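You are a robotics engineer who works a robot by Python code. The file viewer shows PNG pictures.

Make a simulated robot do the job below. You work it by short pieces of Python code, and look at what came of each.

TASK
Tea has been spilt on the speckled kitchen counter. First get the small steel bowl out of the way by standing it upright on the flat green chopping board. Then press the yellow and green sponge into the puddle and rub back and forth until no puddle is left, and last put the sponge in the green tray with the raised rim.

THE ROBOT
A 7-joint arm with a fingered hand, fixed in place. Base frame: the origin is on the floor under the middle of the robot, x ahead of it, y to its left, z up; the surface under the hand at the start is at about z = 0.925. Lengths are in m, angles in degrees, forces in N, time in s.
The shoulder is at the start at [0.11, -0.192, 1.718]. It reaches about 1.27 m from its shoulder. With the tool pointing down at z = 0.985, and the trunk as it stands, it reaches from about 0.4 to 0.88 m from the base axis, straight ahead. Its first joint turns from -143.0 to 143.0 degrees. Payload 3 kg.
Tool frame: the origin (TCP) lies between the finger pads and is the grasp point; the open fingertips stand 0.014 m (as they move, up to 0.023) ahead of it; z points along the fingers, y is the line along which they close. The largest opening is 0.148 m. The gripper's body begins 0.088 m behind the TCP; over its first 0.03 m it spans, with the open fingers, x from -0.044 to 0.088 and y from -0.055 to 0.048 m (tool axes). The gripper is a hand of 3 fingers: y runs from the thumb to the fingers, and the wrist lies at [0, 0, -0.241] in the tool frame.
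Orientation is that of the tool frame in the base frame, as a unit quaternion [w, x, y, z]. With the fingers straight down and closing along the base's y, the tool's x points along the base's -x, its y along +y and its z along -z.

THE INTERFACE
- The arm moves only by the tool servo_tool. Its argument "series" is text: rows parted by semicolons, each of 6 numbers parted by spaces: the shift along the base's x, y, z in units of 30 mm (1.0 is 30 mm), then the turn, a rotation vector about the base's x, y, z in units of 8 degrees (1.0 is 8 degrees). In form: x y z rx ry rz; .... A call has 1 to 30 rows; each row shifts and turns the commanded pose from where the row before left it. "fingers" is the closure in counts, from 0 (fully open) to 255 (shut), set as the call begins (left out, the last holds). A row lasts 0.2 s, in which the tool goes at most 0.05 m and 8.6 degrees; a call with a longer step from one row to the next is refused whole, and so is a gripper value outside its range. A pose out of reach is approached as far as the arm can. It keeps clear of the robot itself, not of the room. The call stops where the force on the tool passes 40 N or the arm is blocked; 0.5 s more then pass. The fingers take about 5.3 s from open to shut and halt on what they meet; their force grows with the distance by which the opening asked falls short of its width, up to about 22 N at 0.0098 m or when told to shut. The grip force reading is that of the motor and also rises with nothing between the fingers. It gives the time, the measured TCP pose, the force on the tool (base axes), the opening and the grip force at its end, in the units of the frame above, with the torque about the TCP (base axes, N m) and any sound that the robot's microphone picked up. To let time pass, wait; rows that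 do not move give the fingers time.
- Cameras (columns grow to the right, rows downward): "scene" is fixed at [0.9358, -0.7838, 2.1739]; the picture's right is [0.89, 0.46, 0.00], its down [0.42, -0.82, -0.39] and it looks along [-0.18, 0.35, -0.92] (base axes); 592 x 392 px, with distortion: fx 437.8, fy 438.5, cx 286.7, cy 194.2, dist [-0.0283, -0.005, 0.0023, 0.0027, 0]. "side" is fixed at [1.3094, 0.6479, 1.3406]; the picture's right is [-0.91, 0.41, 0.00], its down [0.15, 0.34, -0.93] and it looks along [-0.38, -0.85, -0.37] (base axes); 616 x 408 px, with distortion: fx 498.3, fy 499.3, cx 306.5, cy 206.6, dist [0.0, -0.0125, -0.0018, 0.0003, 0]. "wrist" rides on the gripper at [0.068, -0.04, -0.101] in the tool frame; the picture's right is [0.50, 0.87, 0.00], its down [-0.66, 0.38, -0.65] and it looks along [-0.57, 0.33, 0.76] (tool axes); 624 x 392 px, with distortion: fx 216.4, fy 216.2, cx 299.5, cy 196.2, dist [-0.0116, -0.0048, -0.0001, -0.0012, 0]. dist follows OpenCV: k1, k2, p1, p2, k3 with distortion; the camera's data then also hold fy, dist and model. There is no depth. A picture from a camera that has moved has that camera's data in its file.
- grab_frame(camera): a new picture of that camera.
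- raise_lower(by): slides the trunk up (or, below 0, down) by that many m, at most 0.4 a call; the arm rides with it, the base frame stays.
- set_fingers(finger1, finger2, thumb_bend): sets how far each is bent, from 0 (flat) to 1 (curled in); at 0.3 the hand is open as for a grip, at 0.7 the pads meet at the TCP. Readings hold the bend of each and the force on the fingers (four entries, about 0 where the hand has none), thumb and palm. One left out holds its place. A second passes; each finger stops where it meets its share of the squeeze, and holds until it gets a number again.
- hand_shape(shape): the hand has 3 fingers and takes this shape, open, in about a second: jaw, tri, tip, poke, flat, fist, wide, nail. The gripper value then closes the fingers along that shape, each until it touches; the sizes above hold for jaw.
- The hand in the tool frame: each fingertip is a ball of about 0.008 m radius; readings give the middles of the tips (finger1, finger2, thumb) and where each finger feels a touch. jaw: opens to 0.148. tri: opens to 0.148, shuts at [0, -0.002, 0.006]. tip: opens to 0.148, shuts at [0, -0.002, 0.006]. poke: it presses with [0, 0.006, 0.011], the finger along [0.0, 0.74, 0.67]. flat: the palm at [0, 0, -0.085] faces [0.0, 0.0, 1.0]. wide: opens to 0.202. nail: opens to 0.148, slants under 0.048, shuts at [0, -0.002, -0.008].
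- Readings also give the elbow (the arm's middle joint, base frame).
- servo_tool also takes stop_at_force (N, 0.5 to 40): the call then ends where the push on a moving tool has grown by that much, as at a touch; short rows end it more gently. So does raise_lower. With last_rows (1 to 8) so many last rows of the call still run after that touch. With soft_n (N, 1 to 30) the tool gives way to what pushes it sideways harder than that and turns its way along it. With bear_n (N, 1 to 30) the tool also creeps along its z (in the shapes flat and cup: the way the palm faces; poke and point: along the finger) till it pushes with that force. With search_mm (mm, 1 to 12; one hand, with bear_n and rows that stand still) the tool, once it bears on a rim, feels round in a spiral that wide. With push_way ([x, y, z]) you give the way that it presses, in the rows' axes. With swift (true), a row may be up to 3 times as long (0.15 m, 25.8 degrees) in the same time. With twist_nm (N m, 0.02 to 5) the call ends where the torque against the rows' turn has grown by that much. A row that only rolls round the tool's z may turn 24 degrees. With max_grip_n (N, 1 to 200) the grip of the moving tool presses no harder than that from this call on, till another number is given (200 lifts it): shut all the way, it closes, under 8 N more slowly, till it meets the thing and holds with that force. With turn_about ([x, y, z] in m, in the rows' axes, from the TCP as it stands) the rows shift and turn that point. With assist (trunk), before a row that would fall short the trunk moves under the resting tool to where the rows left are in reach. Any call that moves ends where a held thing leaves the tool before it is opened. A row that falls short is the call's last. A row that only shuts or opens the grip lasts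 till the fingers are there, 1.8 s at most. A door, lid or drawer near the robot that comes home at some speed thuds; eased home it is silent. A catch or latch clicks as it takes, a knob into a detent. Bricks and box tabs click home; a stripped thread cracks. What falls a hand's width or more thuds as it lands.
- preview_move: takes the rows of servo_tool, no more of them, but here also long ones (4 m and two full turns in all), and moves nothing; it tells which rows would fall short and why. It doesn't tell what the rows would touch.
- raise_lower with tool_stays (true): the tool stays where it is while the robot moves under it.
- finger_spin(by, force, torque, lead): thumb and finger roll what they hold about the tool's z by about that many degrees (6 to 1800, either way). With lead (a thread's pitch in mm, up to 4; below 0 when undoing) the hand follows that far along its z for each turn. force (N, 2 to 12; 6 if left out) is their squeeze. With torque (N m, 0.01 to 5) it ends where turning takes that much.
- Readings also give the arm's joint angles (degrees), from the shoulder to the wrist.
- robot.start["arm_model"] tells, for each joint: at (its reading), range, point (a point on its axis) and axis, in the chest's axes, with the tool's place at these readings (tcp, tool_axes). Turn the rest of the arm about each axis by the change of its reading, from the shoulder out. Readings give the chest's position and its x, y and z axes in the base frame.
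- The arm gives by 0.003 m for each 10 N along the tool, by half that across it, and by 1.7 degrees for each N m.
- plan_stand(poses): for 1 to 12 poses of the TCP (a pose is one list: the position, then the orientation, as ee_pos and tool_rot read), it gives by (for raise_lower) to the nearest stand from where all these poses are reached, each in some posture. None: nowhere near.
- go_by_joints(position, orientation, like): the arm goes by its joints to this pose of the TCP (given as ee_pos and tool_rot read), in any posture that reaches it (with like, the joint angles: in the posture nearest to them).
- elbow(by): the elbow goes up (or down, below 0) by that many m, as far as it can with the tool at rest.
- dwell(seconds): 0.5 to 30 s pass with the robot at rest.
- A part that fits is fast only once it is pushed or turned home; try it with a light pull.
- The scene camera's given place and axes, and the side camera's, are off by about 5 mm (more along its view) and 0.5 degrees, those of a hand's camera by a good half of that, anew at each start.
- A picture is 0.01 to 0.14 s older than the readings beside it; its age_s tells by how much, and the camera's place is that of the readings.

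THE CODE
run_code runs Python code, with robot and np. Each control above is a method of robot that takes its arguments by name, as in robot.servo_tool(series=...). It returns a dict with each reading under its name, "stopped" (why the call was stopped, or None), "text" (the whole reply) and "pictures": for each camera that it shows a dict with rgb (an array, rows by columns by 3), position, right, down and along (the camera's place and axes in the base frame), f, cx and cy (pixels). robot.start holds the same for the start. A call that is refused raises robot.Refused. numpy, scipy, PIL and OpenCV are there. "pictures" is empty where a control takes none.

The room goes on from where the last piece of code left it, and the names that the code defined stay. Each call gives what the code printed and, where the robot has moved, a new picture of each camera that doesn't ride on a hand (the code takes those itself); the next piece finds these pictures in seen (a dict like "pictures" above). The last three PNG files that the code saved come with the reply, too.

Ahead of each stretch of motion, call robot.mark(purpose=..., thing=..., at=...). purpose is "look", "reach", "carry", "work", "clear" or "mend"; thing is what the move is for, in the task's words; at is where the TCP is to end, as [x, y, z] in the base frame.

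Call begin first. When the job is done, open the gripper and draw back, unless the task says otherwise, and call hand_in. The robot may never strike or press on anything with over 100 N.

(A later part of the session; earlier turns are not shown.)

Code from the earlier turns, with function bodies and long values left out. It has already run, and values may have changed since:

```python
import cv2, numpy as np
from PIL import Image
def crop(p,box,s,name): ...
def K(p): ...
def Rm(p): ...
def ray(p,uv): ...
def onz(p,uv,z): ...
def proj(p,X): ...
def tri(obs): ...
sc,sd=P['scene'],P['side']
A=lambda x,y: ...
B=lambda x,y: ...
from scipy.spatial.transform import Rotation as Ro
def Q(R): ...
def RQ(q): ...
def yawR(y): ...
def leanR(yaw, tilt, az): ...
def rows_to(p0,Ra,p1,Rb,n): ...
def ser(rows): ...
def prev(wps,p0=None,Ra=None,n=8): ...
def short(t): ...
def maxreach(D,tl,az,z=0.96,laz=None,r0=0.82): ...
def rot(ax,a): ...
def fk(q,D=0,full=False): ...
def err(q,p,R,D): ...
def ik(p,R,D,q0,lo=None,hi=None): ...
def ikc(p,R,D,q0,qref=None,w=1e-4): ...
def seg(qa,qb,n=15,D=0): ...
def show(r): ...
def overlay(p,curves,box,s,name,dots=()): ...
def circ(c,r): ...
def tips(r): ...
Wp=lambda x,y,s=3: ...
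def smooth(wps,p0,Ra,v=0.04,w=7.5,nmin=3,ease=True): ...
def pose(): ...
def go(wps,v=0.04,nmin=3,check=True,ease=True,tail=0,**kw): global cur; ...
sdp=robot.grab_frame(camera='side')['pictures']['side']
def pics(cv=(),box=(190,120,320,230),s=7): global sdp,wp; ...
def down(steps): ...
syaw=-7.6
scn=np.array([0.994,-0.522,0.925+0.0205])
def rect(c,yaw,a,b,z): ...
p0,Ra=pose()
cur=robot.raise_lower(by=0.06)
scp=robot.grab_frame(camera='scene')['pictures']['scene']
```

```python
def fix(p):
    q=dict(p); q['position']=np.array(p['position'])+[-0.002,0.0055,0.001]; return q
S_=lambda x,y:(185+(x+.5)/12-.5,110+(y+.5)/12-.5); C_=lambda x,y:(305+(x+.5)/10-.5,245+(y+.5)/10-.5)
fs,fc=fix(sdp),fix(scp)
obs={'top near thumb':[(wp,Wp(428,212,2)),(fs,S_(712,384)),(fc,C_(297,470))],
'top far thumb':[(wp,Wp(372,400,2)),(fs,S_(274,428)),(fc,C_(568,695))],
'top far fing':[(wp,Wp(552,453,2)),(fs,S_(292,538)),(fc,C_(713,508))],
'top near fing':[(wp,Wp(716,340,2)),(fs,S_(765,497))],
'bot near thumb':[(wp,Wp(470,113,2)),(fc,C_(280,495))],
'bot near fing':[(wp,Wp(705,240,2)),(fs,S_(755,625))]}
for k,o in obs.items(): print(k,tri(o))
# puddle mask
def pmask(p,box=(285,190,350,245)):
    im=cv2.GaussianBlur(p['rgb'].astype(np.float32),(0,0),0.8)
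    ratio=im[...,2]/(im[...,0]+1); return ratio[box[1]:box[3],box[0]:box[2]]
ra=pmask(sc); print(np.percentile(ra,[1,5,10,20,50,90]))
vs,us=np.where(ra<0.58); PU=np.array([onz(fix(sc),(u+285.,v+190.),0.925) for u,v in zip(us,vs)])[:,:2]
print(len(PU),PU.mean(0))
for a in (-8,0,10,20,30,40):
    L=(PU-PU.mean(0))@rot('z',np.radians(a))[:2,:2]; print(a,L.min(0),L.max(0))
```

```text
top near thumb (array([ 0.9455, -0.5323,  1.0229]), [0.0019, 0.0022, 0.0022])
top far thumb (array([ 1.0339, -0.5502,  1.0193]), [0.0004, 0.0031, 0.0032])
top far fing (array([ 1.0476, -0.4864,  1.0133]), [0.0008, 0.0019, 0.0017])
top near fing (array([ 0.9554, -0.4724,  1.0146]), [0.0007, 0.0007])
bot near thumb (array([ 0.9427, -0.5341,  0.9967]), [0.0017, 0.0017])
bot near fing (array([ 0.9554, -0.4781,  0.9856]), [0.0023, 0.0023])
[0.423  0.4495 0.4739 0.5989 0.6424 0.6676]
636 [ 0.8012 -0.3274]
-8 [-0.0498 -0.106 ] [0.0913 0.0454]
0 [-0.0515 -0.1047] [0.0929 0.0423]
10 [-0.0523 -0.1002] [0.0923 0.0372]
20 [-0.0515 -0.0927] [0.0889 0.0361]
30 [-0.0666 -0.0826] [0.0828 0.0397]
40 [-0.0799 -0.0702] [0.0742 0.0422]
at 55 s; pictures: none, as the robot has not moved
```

```python
p0,Ra=pose()
ux=np.array([np.cos(np.radians(-10)),np.sin(np.radians(-10)),0]); uy=np.array([-ux[1],ux[0],0])
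Rw=Ro.from_rotvec(ux*np.radians(6))*Ra
pc_=np.array([0.801,-0.327,0]); pw=np.array([0.80,-0.303,0.946])
robot.mark(purpose='carry',thing='yellow and green sponge',at=pw.tolist())
go([((0.83,-0.33,1.015),Rw),(pw+[0,0,0.028],Rw)],v=0.02)
pics([],box=(280,130,380,215),s=11)
Image.open('w.png').save('w0.png')
dz=(cur['ee_pos'][2]-0.9455)*1000
w_=np.array([3,4,4,4,3,3,2,2,1.5,1,1]); 
cur=robot.servo_tool(series=down(list(w_*dz/w_.sum())+[0,0,0]),stop_at_force=3); show(cur); print(tips(cur))
pics([],box=(280,130,380,215),s=11)
```

```text
20 rows
{'stopped': None, 'time_s': 63.1, 'ee_pos': [0.7976, -0.3035, 0.975], 'tool_rot': [0.176, 0.079, 0.98, 0.04], 'ft_force': [-0.1, -0.3, -0.2], 'ft_torque': [0.02, -0.03, -0.03], 'gripper_width': 0.049, 'grip_force': 0.0, 'shape': 'fingers', 'bend': [0.63, 0.63, 0.47], 'finger forces': [0.0, 0.1, 0.1, 0.0, 0.0, 0.0], 'fingertips': [[0.0155, 0.0116, 0.0071], [-0.0153, 0.0113, 0.007], [0.0004, -0.0501, 0.0058]], 'joint angles': [-5.0, 10.5, 28.8, 25.5, 61.2, -35.5, -64.9], 'elbow': [0.4582, -0.3869, 1.153], "joints allow a turn about the tool's z of": [240.0, -100.0], 'trunk travel left (down, up)': [-0.647, 0.243], 'chest position': [0.0019, -0.0024, 1.4454]}
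{'stopped': None, 'time_s': 66.2, 'ee_pos': [0.7997, -0.3028, 0.9472], 'tool_rot': [0.178, 0.077, 0.98, 0.04], 'ft_force': [-1.5, 0.4, 1.9], 'mean force': [-0.29, 0.36, 1.49], 'ft_torque': [-0.03, -0.01, -0.01], 'gripper_width': 0.049, 'grip_force': 0.0, 'shape': 'fingers', 'bend': [0.63, 0.63, 0.47], 'finger forces': [0.0, 0.0, 0.1, 0.1, 0.0, 0.0], 'fingertips': [[0.0155, 0.0116, 0.0071], [-0.0153, 0.0113, 0.007], [0.0004, -0.0501, 0.0058]], 'joint angles': [-6.5, 9.6, 28.7, 24.8, 59.4, -34.3, -66.2], 'elbow': [0.4521, -0.3802, 1.1383], "joints allow a turn about the tool's z of": [240.0, -100.0], 'trunk travel left (down, up)': [-0.647, 0.243], 'chest position': [0.0019, -0.0021, 1.4454]}
[[ 0.7895 -0.2885  0.9365]
 [ 0.8179 -0.2938  0.9471]
 [ 0.7945 -0.3518  0.9363]]
at 66 s; pictures: scene, side, w0.png, w.png, b.png
```

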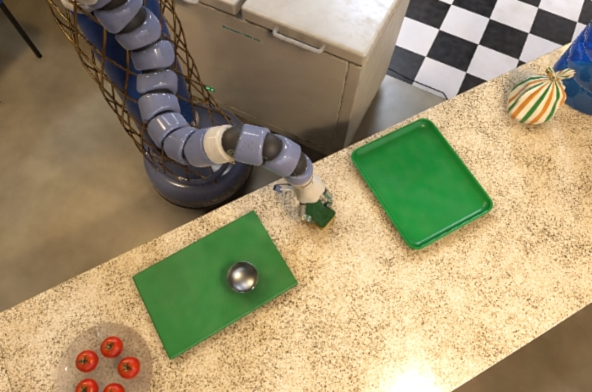

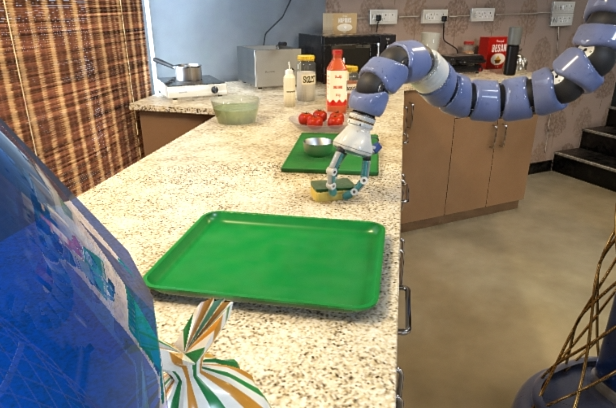

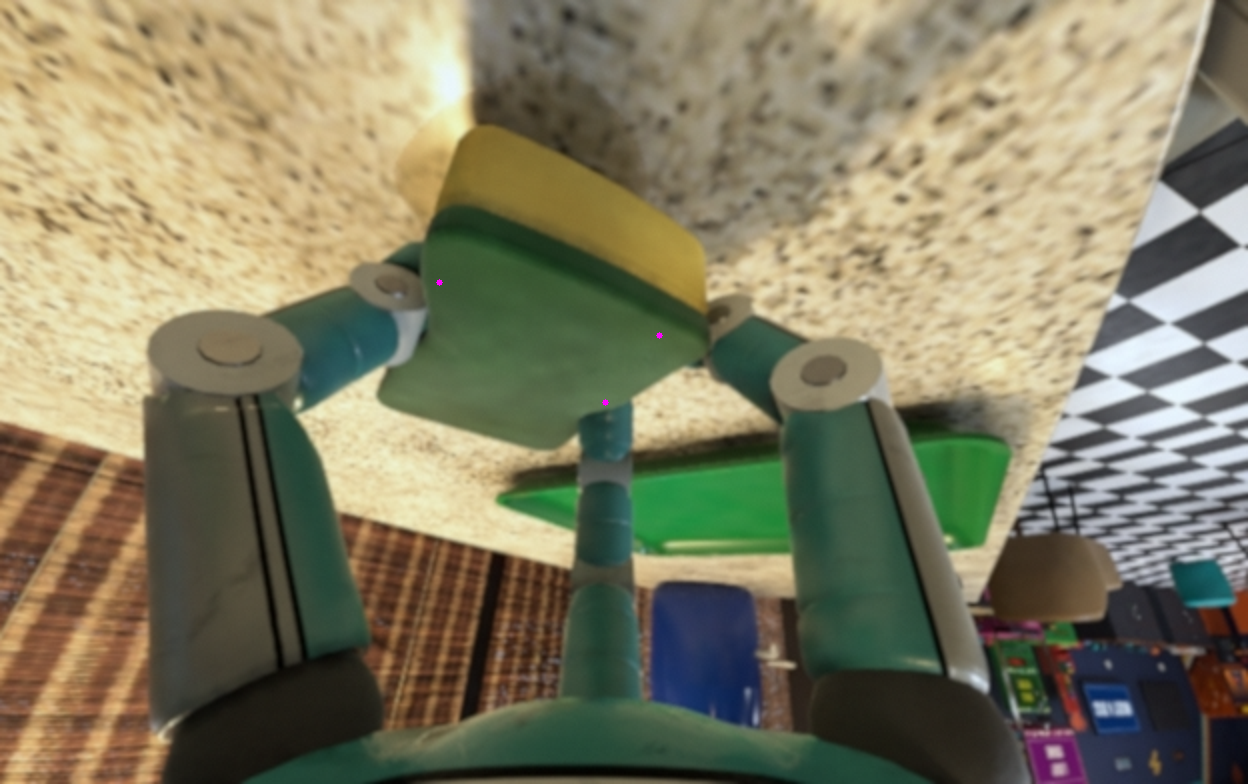

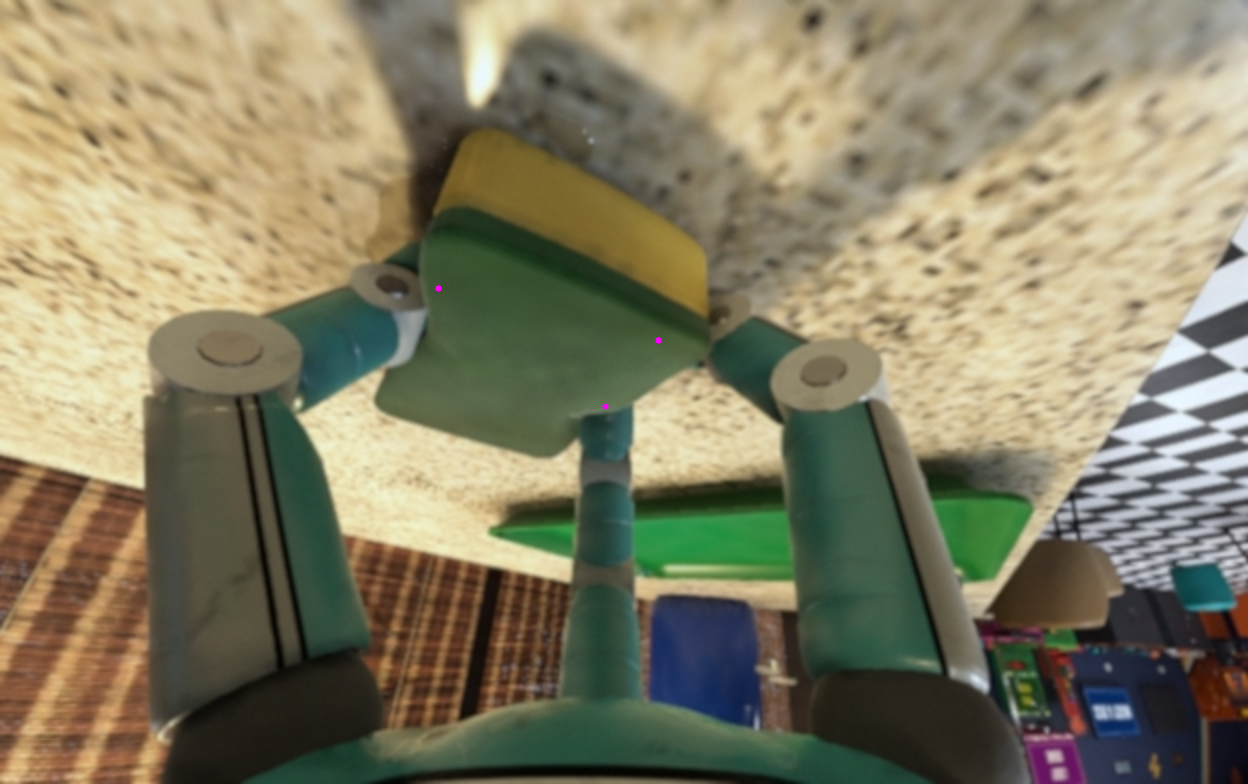

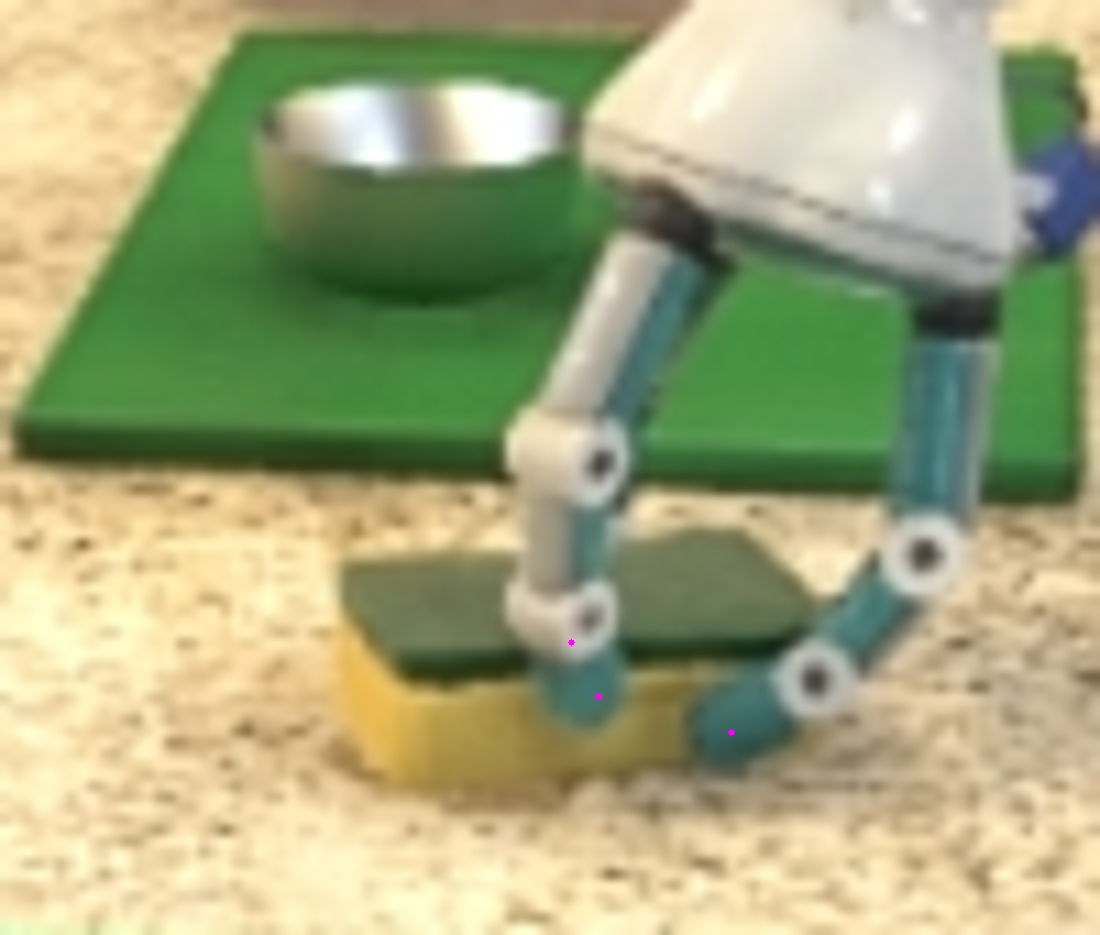

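```python
def stroke_rows(keys,n=8):
    p=np.array(cur['ee_pos']); a=np.array([(p-pw)@ux,(p-pw)@uy]); rows=[]
    for k in keys:
        b=np.array(k[:2]); m=k[2] if len(k)>2 else n
        s=(1-np.cos(np.linspace(0,np.pi,m+1)))/2
        for ds in np.diff(s):
            d=(b-a)*ds; rows.append(np.r_[(d[0]*ux+d[1]*uy)/0.03,0,0,0])
        a=b
    return rows,pw+a[0]*ux+a[1]*uy
rows,end=stroke_rows([(0,-0.05,6),(0,0.05,8),(0,-0.06,8)])
rows=[np.zeros(6)]*4+rows+[np.zeros(6)]*2
print(short(robot.preview_move(series=ser(rows))['text']))
robot.mark(purpose='work',thing='puddle',at=end.tolist())
cur=robot.servo_tool(series=ser(rows),bear_n=4,push_way=[0,0,-1]); show(cur); print(tips(cur))
def wpics():
    global scp
    pics([],box=(280,130,380,215),s=11)
    scp=robot.grab_frame(camera='scene')['pictures']['scene']; overlay(scp,[],(265,165,375,260),9,'a.png')
wpics()
```

```text
ok
{'stopped': None, 'time_s': 72.5, 'ee_pos': [0.7896, -0.3615, 0.9448], 'tool_rot': [0.178, 0.073, 0.98, 0.042], 'ft_force': [0.4, 2.2, 4.0], 'mean force': [0.3, 1.93, 3.23], 'ft_torque': [-0.08, 0.01, 0.03], 'gripper_width': 0.0482, 'grip_force': 0.7, 'shape': 'fingers', 'bend': [0.63, 0.63, 0.49], 'finger forces': [0.0, 0.0, 0.0, 0.0, 2.0, 0.0], 'fingertips': [[0.0155, 0.0138, 0.0059], [-0.0158, 0.0128, 0.0072], [-0.0002, -0.0482, 0.0062]], 'touch': [None, None, [0.0046, -0.0519, 0.014]], 'joint angles': [-1.0, 9.9, 28.0, 24.4, 60.0, -34.2, -72.7], 'elbow': [0.4403, -0.4114, 1.1371], "joints allow a turn about the tool's z of": [250.0, -100.0], 'trunk travel left (down, up)': [-0.647, 0.243], 'chest position': [0.0016, -0.002, 1.4454]}
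[[ 0.7791 -0.3451  0.9355]
 [ 0.8084 -0.351   0.9449]
 [ 0.7858 -0.4087  0.9339]]
at 72 s; pictures: scene, side, w.png, b.png, a.png
```

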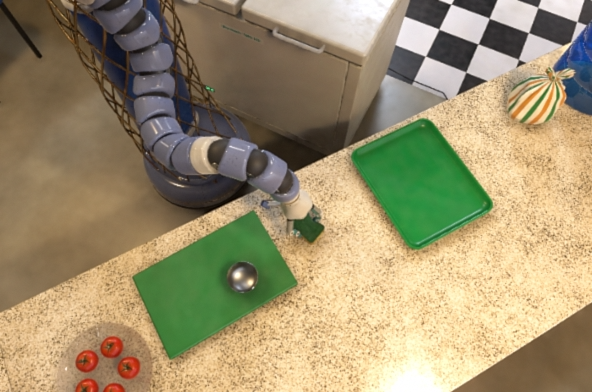

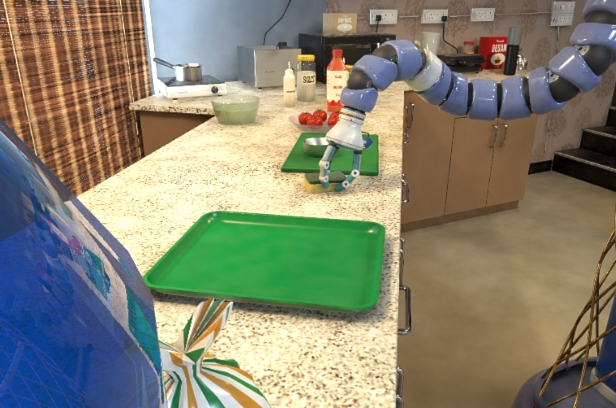

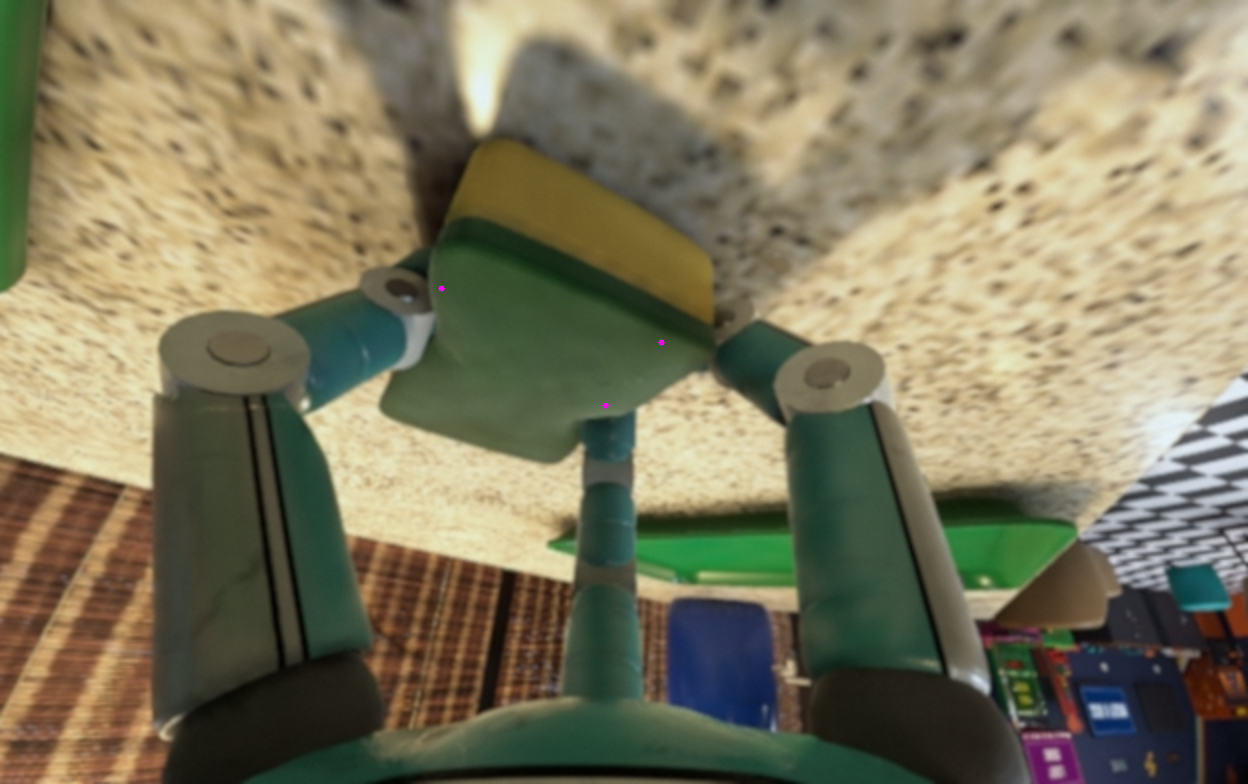

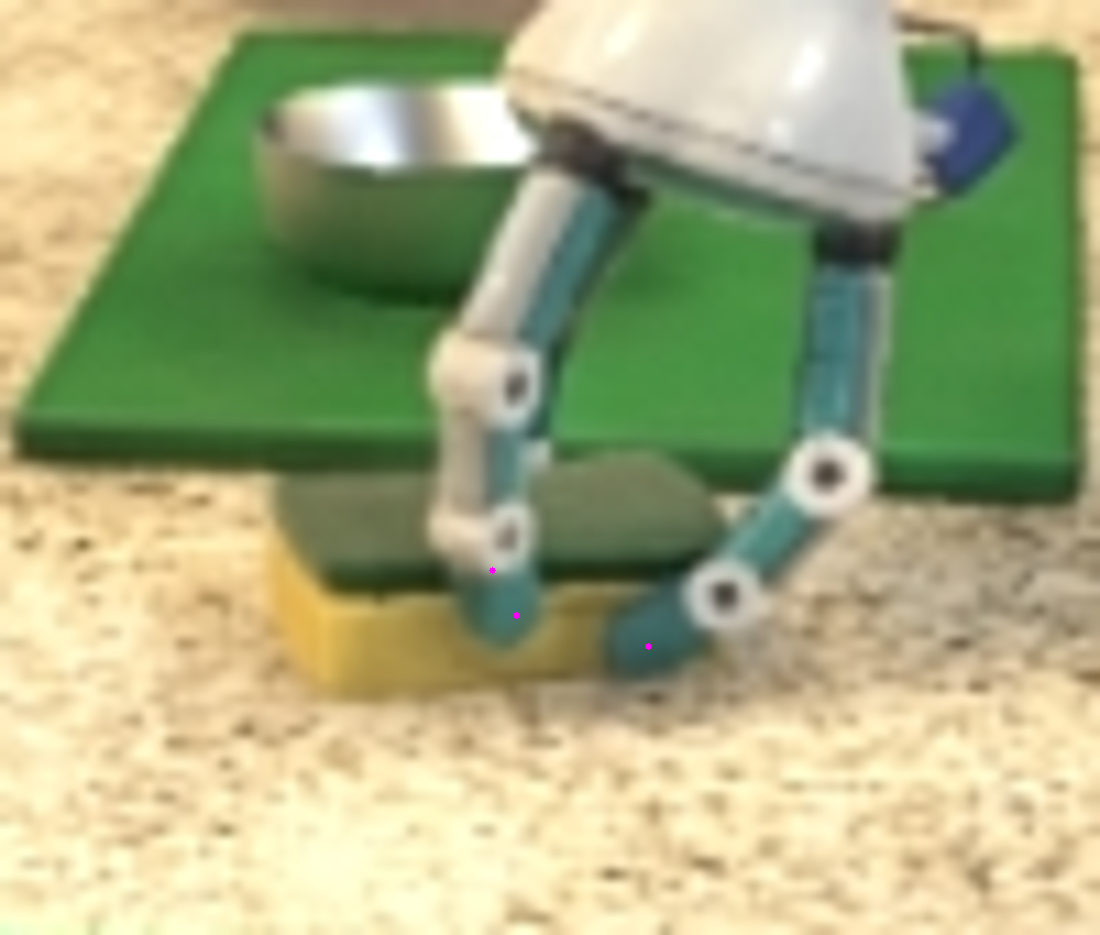

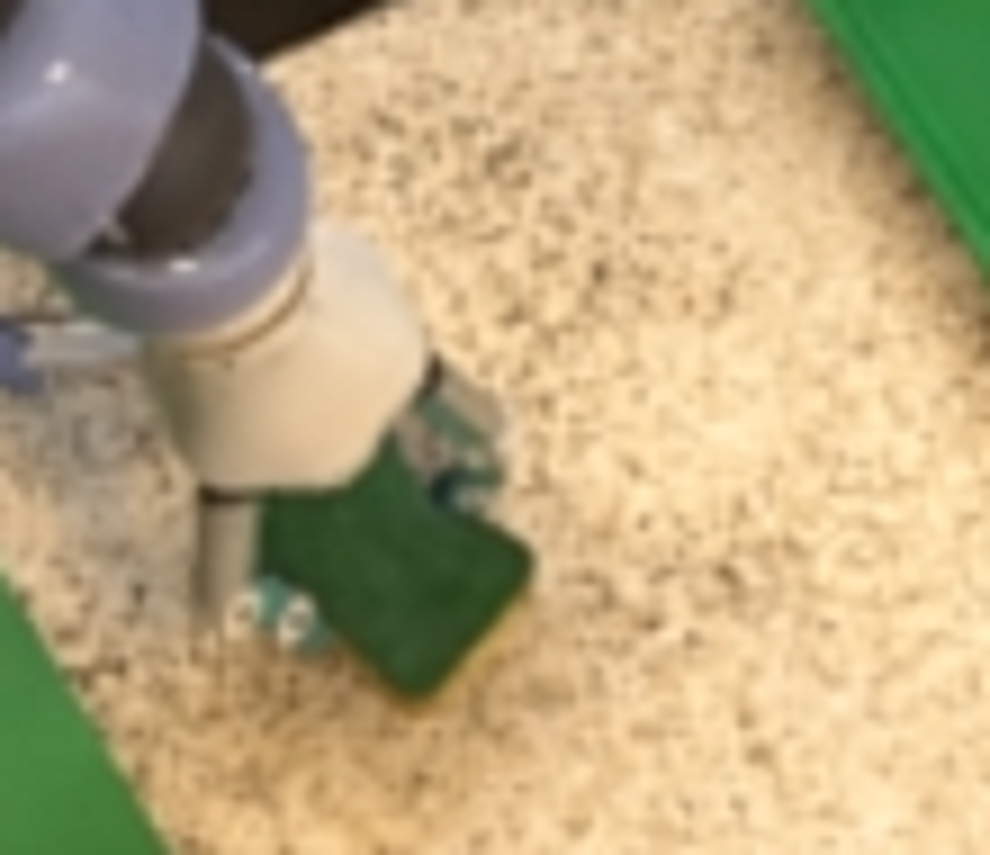

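```python
def path_rows(keys,n):
    from scipy.interpolate import PchipInterpolator
    p=np.array(cur['ee_pos']); a=np.array([(p-pw)@ux,(p-pw)@uy])
    t=np.arange(n+1)
    xs=PchipInterpolator(*zip(*([(0,a[0])]+keys[0])))(t)
    ky=[(0,a[1])]+keys[1]; ys=np.zeros(n+1)
    for (t0,y0),(t1,y1) in zip(ky,ky[1:]): ys[t0:t1+1]=y0+(y1-y0)*(1-np.cos(np.linspace(0,np.pi,t1-t0+1)))/2
    X=np.outer(xs,ux)+np.outer(ys,uy)
    return [np.r_[d/0.03,0,0,0] for d in np.diff(X,axis=0)],pw+X[-1]
rows,end=path_rows(([(3,-0.02),(7,-0.02),(11,0.02),(16,0.02),(20,0),(28,0)],[(9,0.05),(18,-0.055),(28,0.075)]),28)
rows+= [np.zeros(6)]*2
print(short(robot.preview_move(series=ser(rows))['text']))
robot.mark(purpose='work',thing='puddle',at=end.tolist())
cur=robot.servo_tool(series=ser(rows),bear_n=3.5,push_way=[0,0,-1]); show(cur); print(tips(cur))
wpics()
```

```text
ok
{'stopped': None, 'time_s': 79.1, 'ee_pos': [0.8127, -0.2284, 0.9445], 'tool_rot': [0.178, 0.073, 0.98, 0.041], 'ft_force': [0.3, 0.2, 3.2], 'mean force': [0.02, -0.51, 2.62], 'ft_torque': [-0.12, -0.03, 0.03], 'gripper_width': 0.0477, 'grip_force': 0.3, 'shape': 'fingers', 'bend': [0.64, 0.63, 0.48], 'finger forces': [0.0, 0.0, 0.0, 0.0, 1.8, 0.0], 'fingertips': [[0.0158, 0.0121, 0.0063], [-0.0155, 0.0119, 0.0072], [0.0002, -0.0482, 0.006]], 'touch': [None, None, [0.0053, -0.0538, 0.0141]], 'joint angles': [-9.8, 10.0, 24.1, 25.7, 50.0, -35.8, -61.9], 'elbow': [0.4778, -0.3276, 1.1197], "joints allow a turn about the tool's z of": [240.0, -110.0], 'trunk travel left (down, up)': [-0.647, 0.243], 'chest position': [0.0015, -0.003, 1.4451]}
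[[ 0.8019 -0.2136  0.9345]
 [ 0.8311 -0.2187  0.9444]
 [ 0.8084 -0.2756  0.9337]]
at 79 s; pictures: scene, side, w.png, b.png, a.png
```

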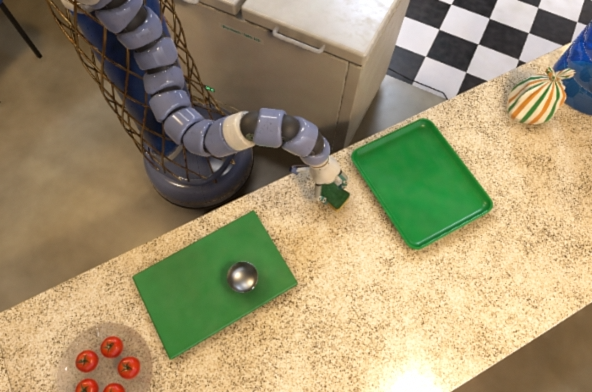

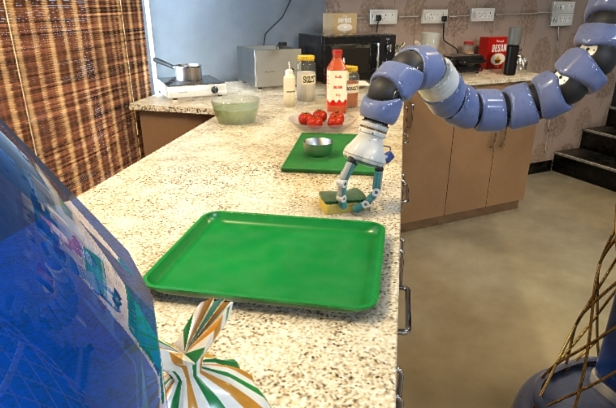

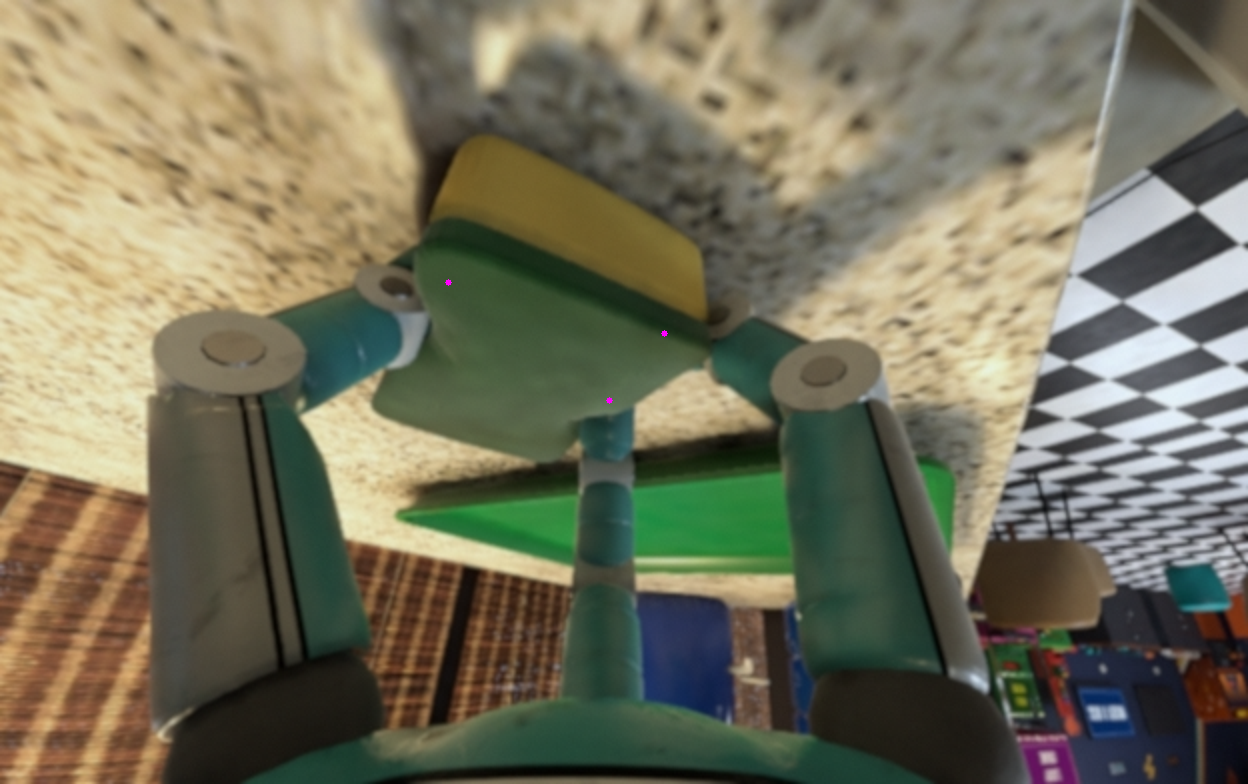

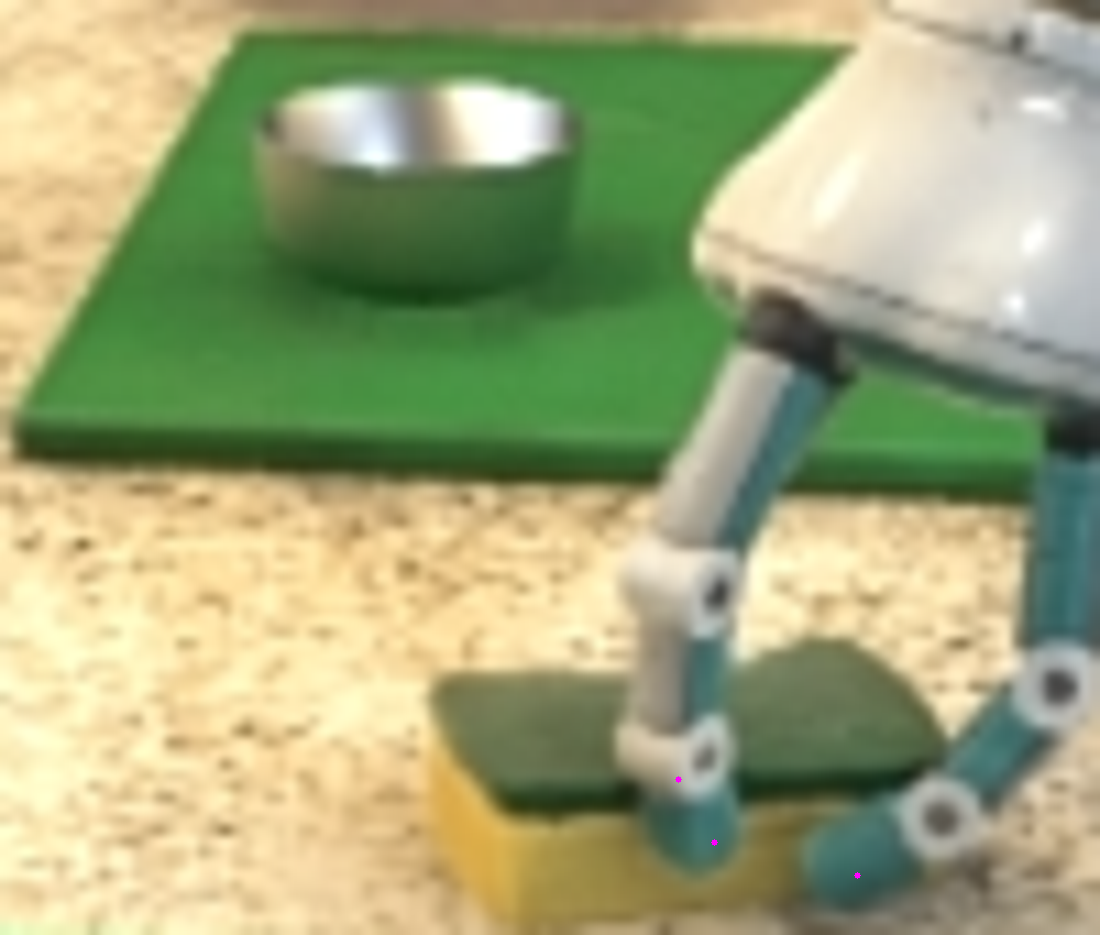

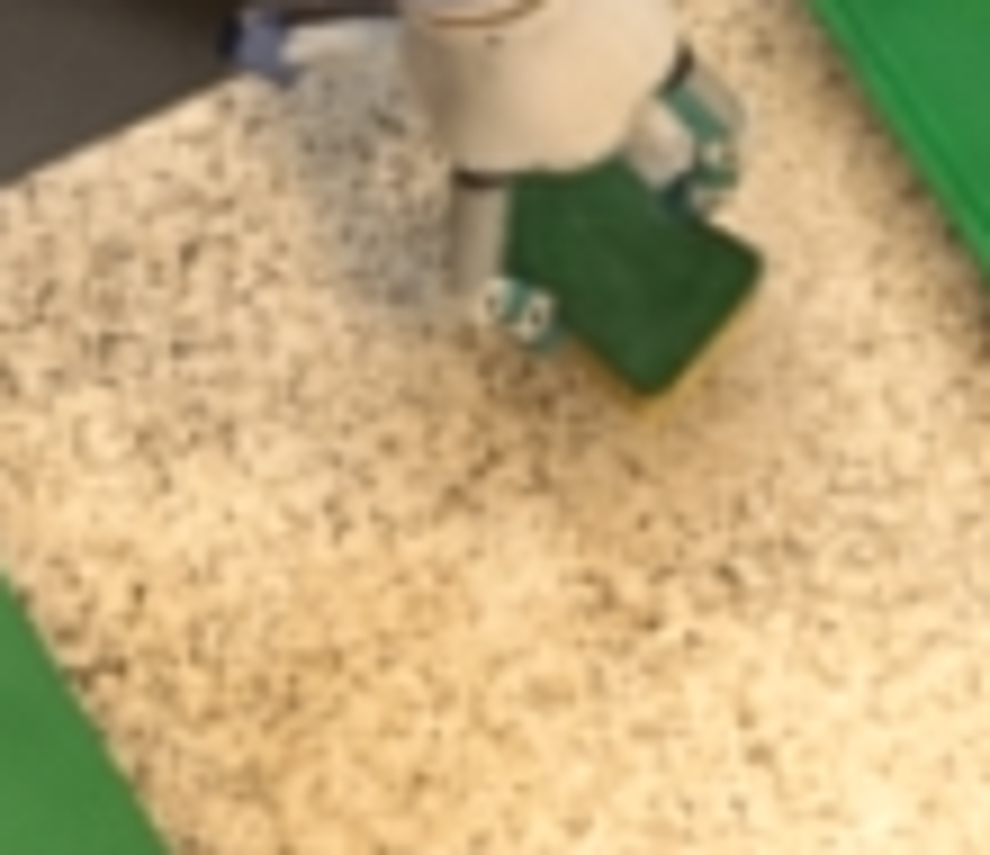

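```python
def avg(cam,n=5): return np.mean([robot.grab_frame(camera=cam)['pictures'][cam]['rgb'].astype(np.float32) for _ in range(n)],0)
def br(im,s=1.0):
    im=cv2.GaussianBlur(np.asarray(im,np.float32),(0,0),s); return im[...,2]/(im[...,0]+1)
def cmp(now,ref,box,s,name):
    d=(br(now)-br(ref))[box[1]:box[3],box[0]:box[2]]; d-=np.median(d)
    g=np.clip(128+d*900,0,255)[...,None].repeat(3,2)
    im=np.hstack([ref[box[1]:box[3],box[0]:box[2]],now[box[1]:box[3],box[0]:box[2]],g]).astype(np.uint8)
    Image.fromarray(cv2.resize(im,None,fx=s,fy=s,interpolation=cv2.INTER_CUBIC)).save(name)
cmp(avg('scene'),sc['rgb'],(255,160,385,320),5,'a.png')
cmp(avg('side'),sd['rgb'],(260,150,400,230),4,'b.png')
```

```text
at 79 s; pictures: a.png, b.png
```

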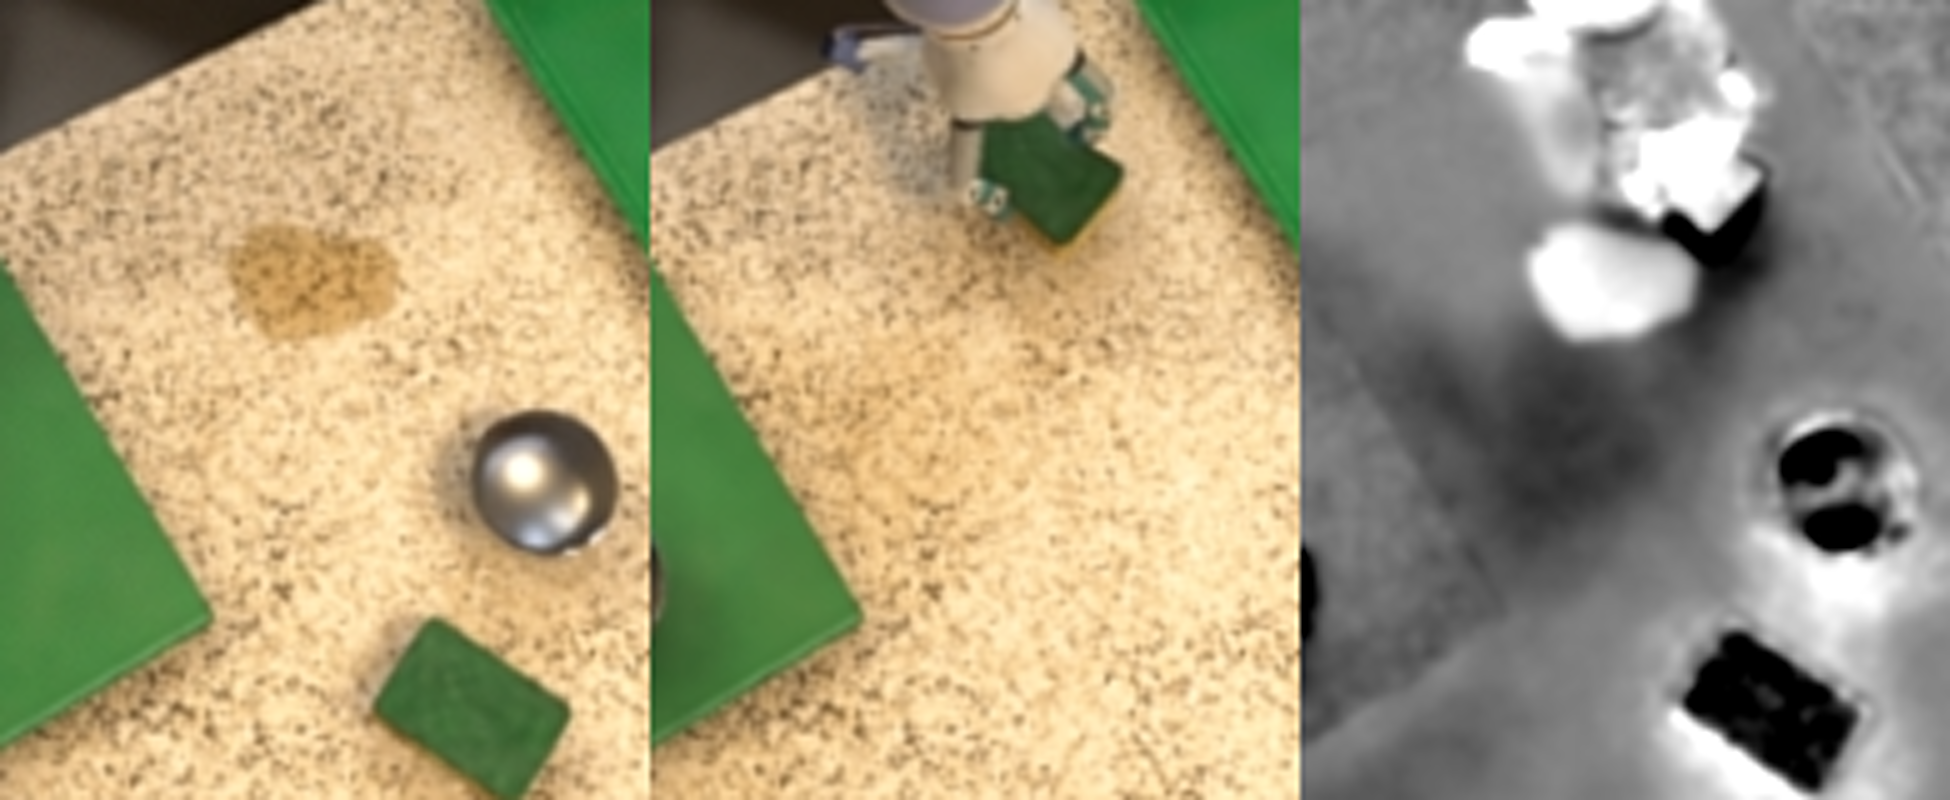

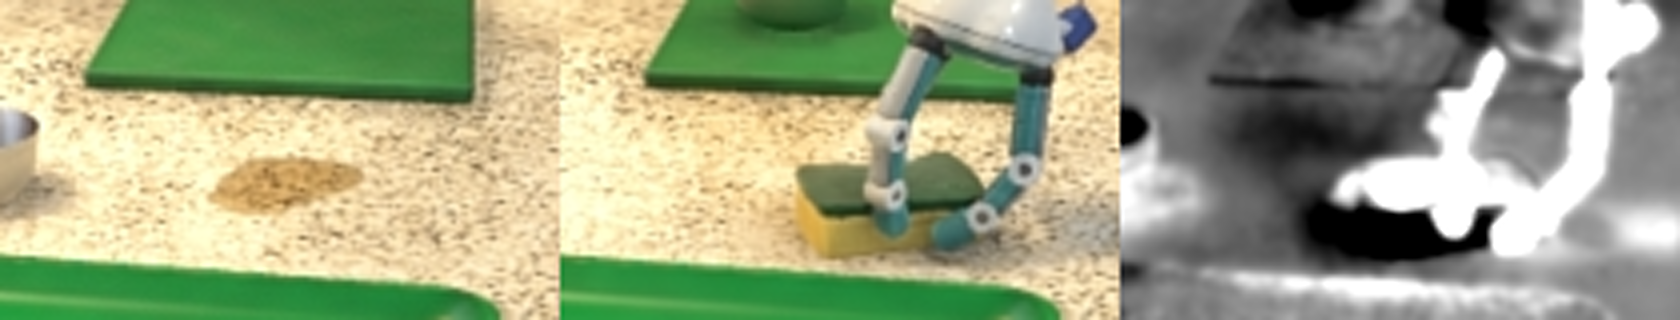

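```python
p0,Ra=pose(); Rtr=Ro.from_euler('z',12,degrees=True)*Rw
pT=np.array([0.98,-0.035,0.95])
robot.mark(purpose='carry',thing='yellow and green sponge',at=pT.tolist())
print(short(prev([(p0+[0,0,0.08],Rw,3),(pT+[0,0,0.08],Rtr,8),(pT-[0,0,0.005],Rtr,4)],p0,Ra)))
go([(p0+[0.003,0.002,0.088],Rw),(pT+[-0.015,-0.015,0.085],Rtr),(pT+[0,0,0.04],Rtr)],v=0.02)
cmp(avg('scene'),sc['rgb'],(255,160,385,320),5,'a.png')
cmp(avg('side'),sd['rgb'],(260,150,400,230),4,'b.png')
wp=robot.grab_frame(camera='wrist')['pictures']['wrist']; overlay(wp,[],(0,0,624,392),2,'w.png')
```

```text
ok
25 rows
{'stopped': None, 'time_s': 84.6, 'ee_pos': [0.9808, -0.0359, 0.9914], 'tool_rot': [0.17, -0.025, 0.983, 0.061], 'ft_force': [-0.5, 0.0, -0.7], 'ft_torque': [0.03, 0.01, 0.01], 'gripper_width': 0.0495, 'grip_force': 0.1, 'shape': 'fingers', 'bend': [0.63, 0.63, 0.47], 'finger forces': [0.0, 0.1, 0.1, 0.0, 0.0, 0.1], 'fingertips': [[0.016, 0.0125, 0.0065], [-0.0155, 0.0119, 0.0072], [-0.0003, -0.0497, 0.0049]], 'joint angles': [-34.9, 22.0, 19.5, 10.1, 21.8, -30.1, -87.8], 'elbow': [0.6224, -0.0981, 1.2332], "joints allow a turn about the tool's z of": [270.0, -80.0], 'trunk travel left (down, up)': [-0.649, 0.241], 'chest position': [0.0033, -0.0001, 1.4456]}
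at 85 s; pictures: scene, side, a.png, b.png, w.png
```

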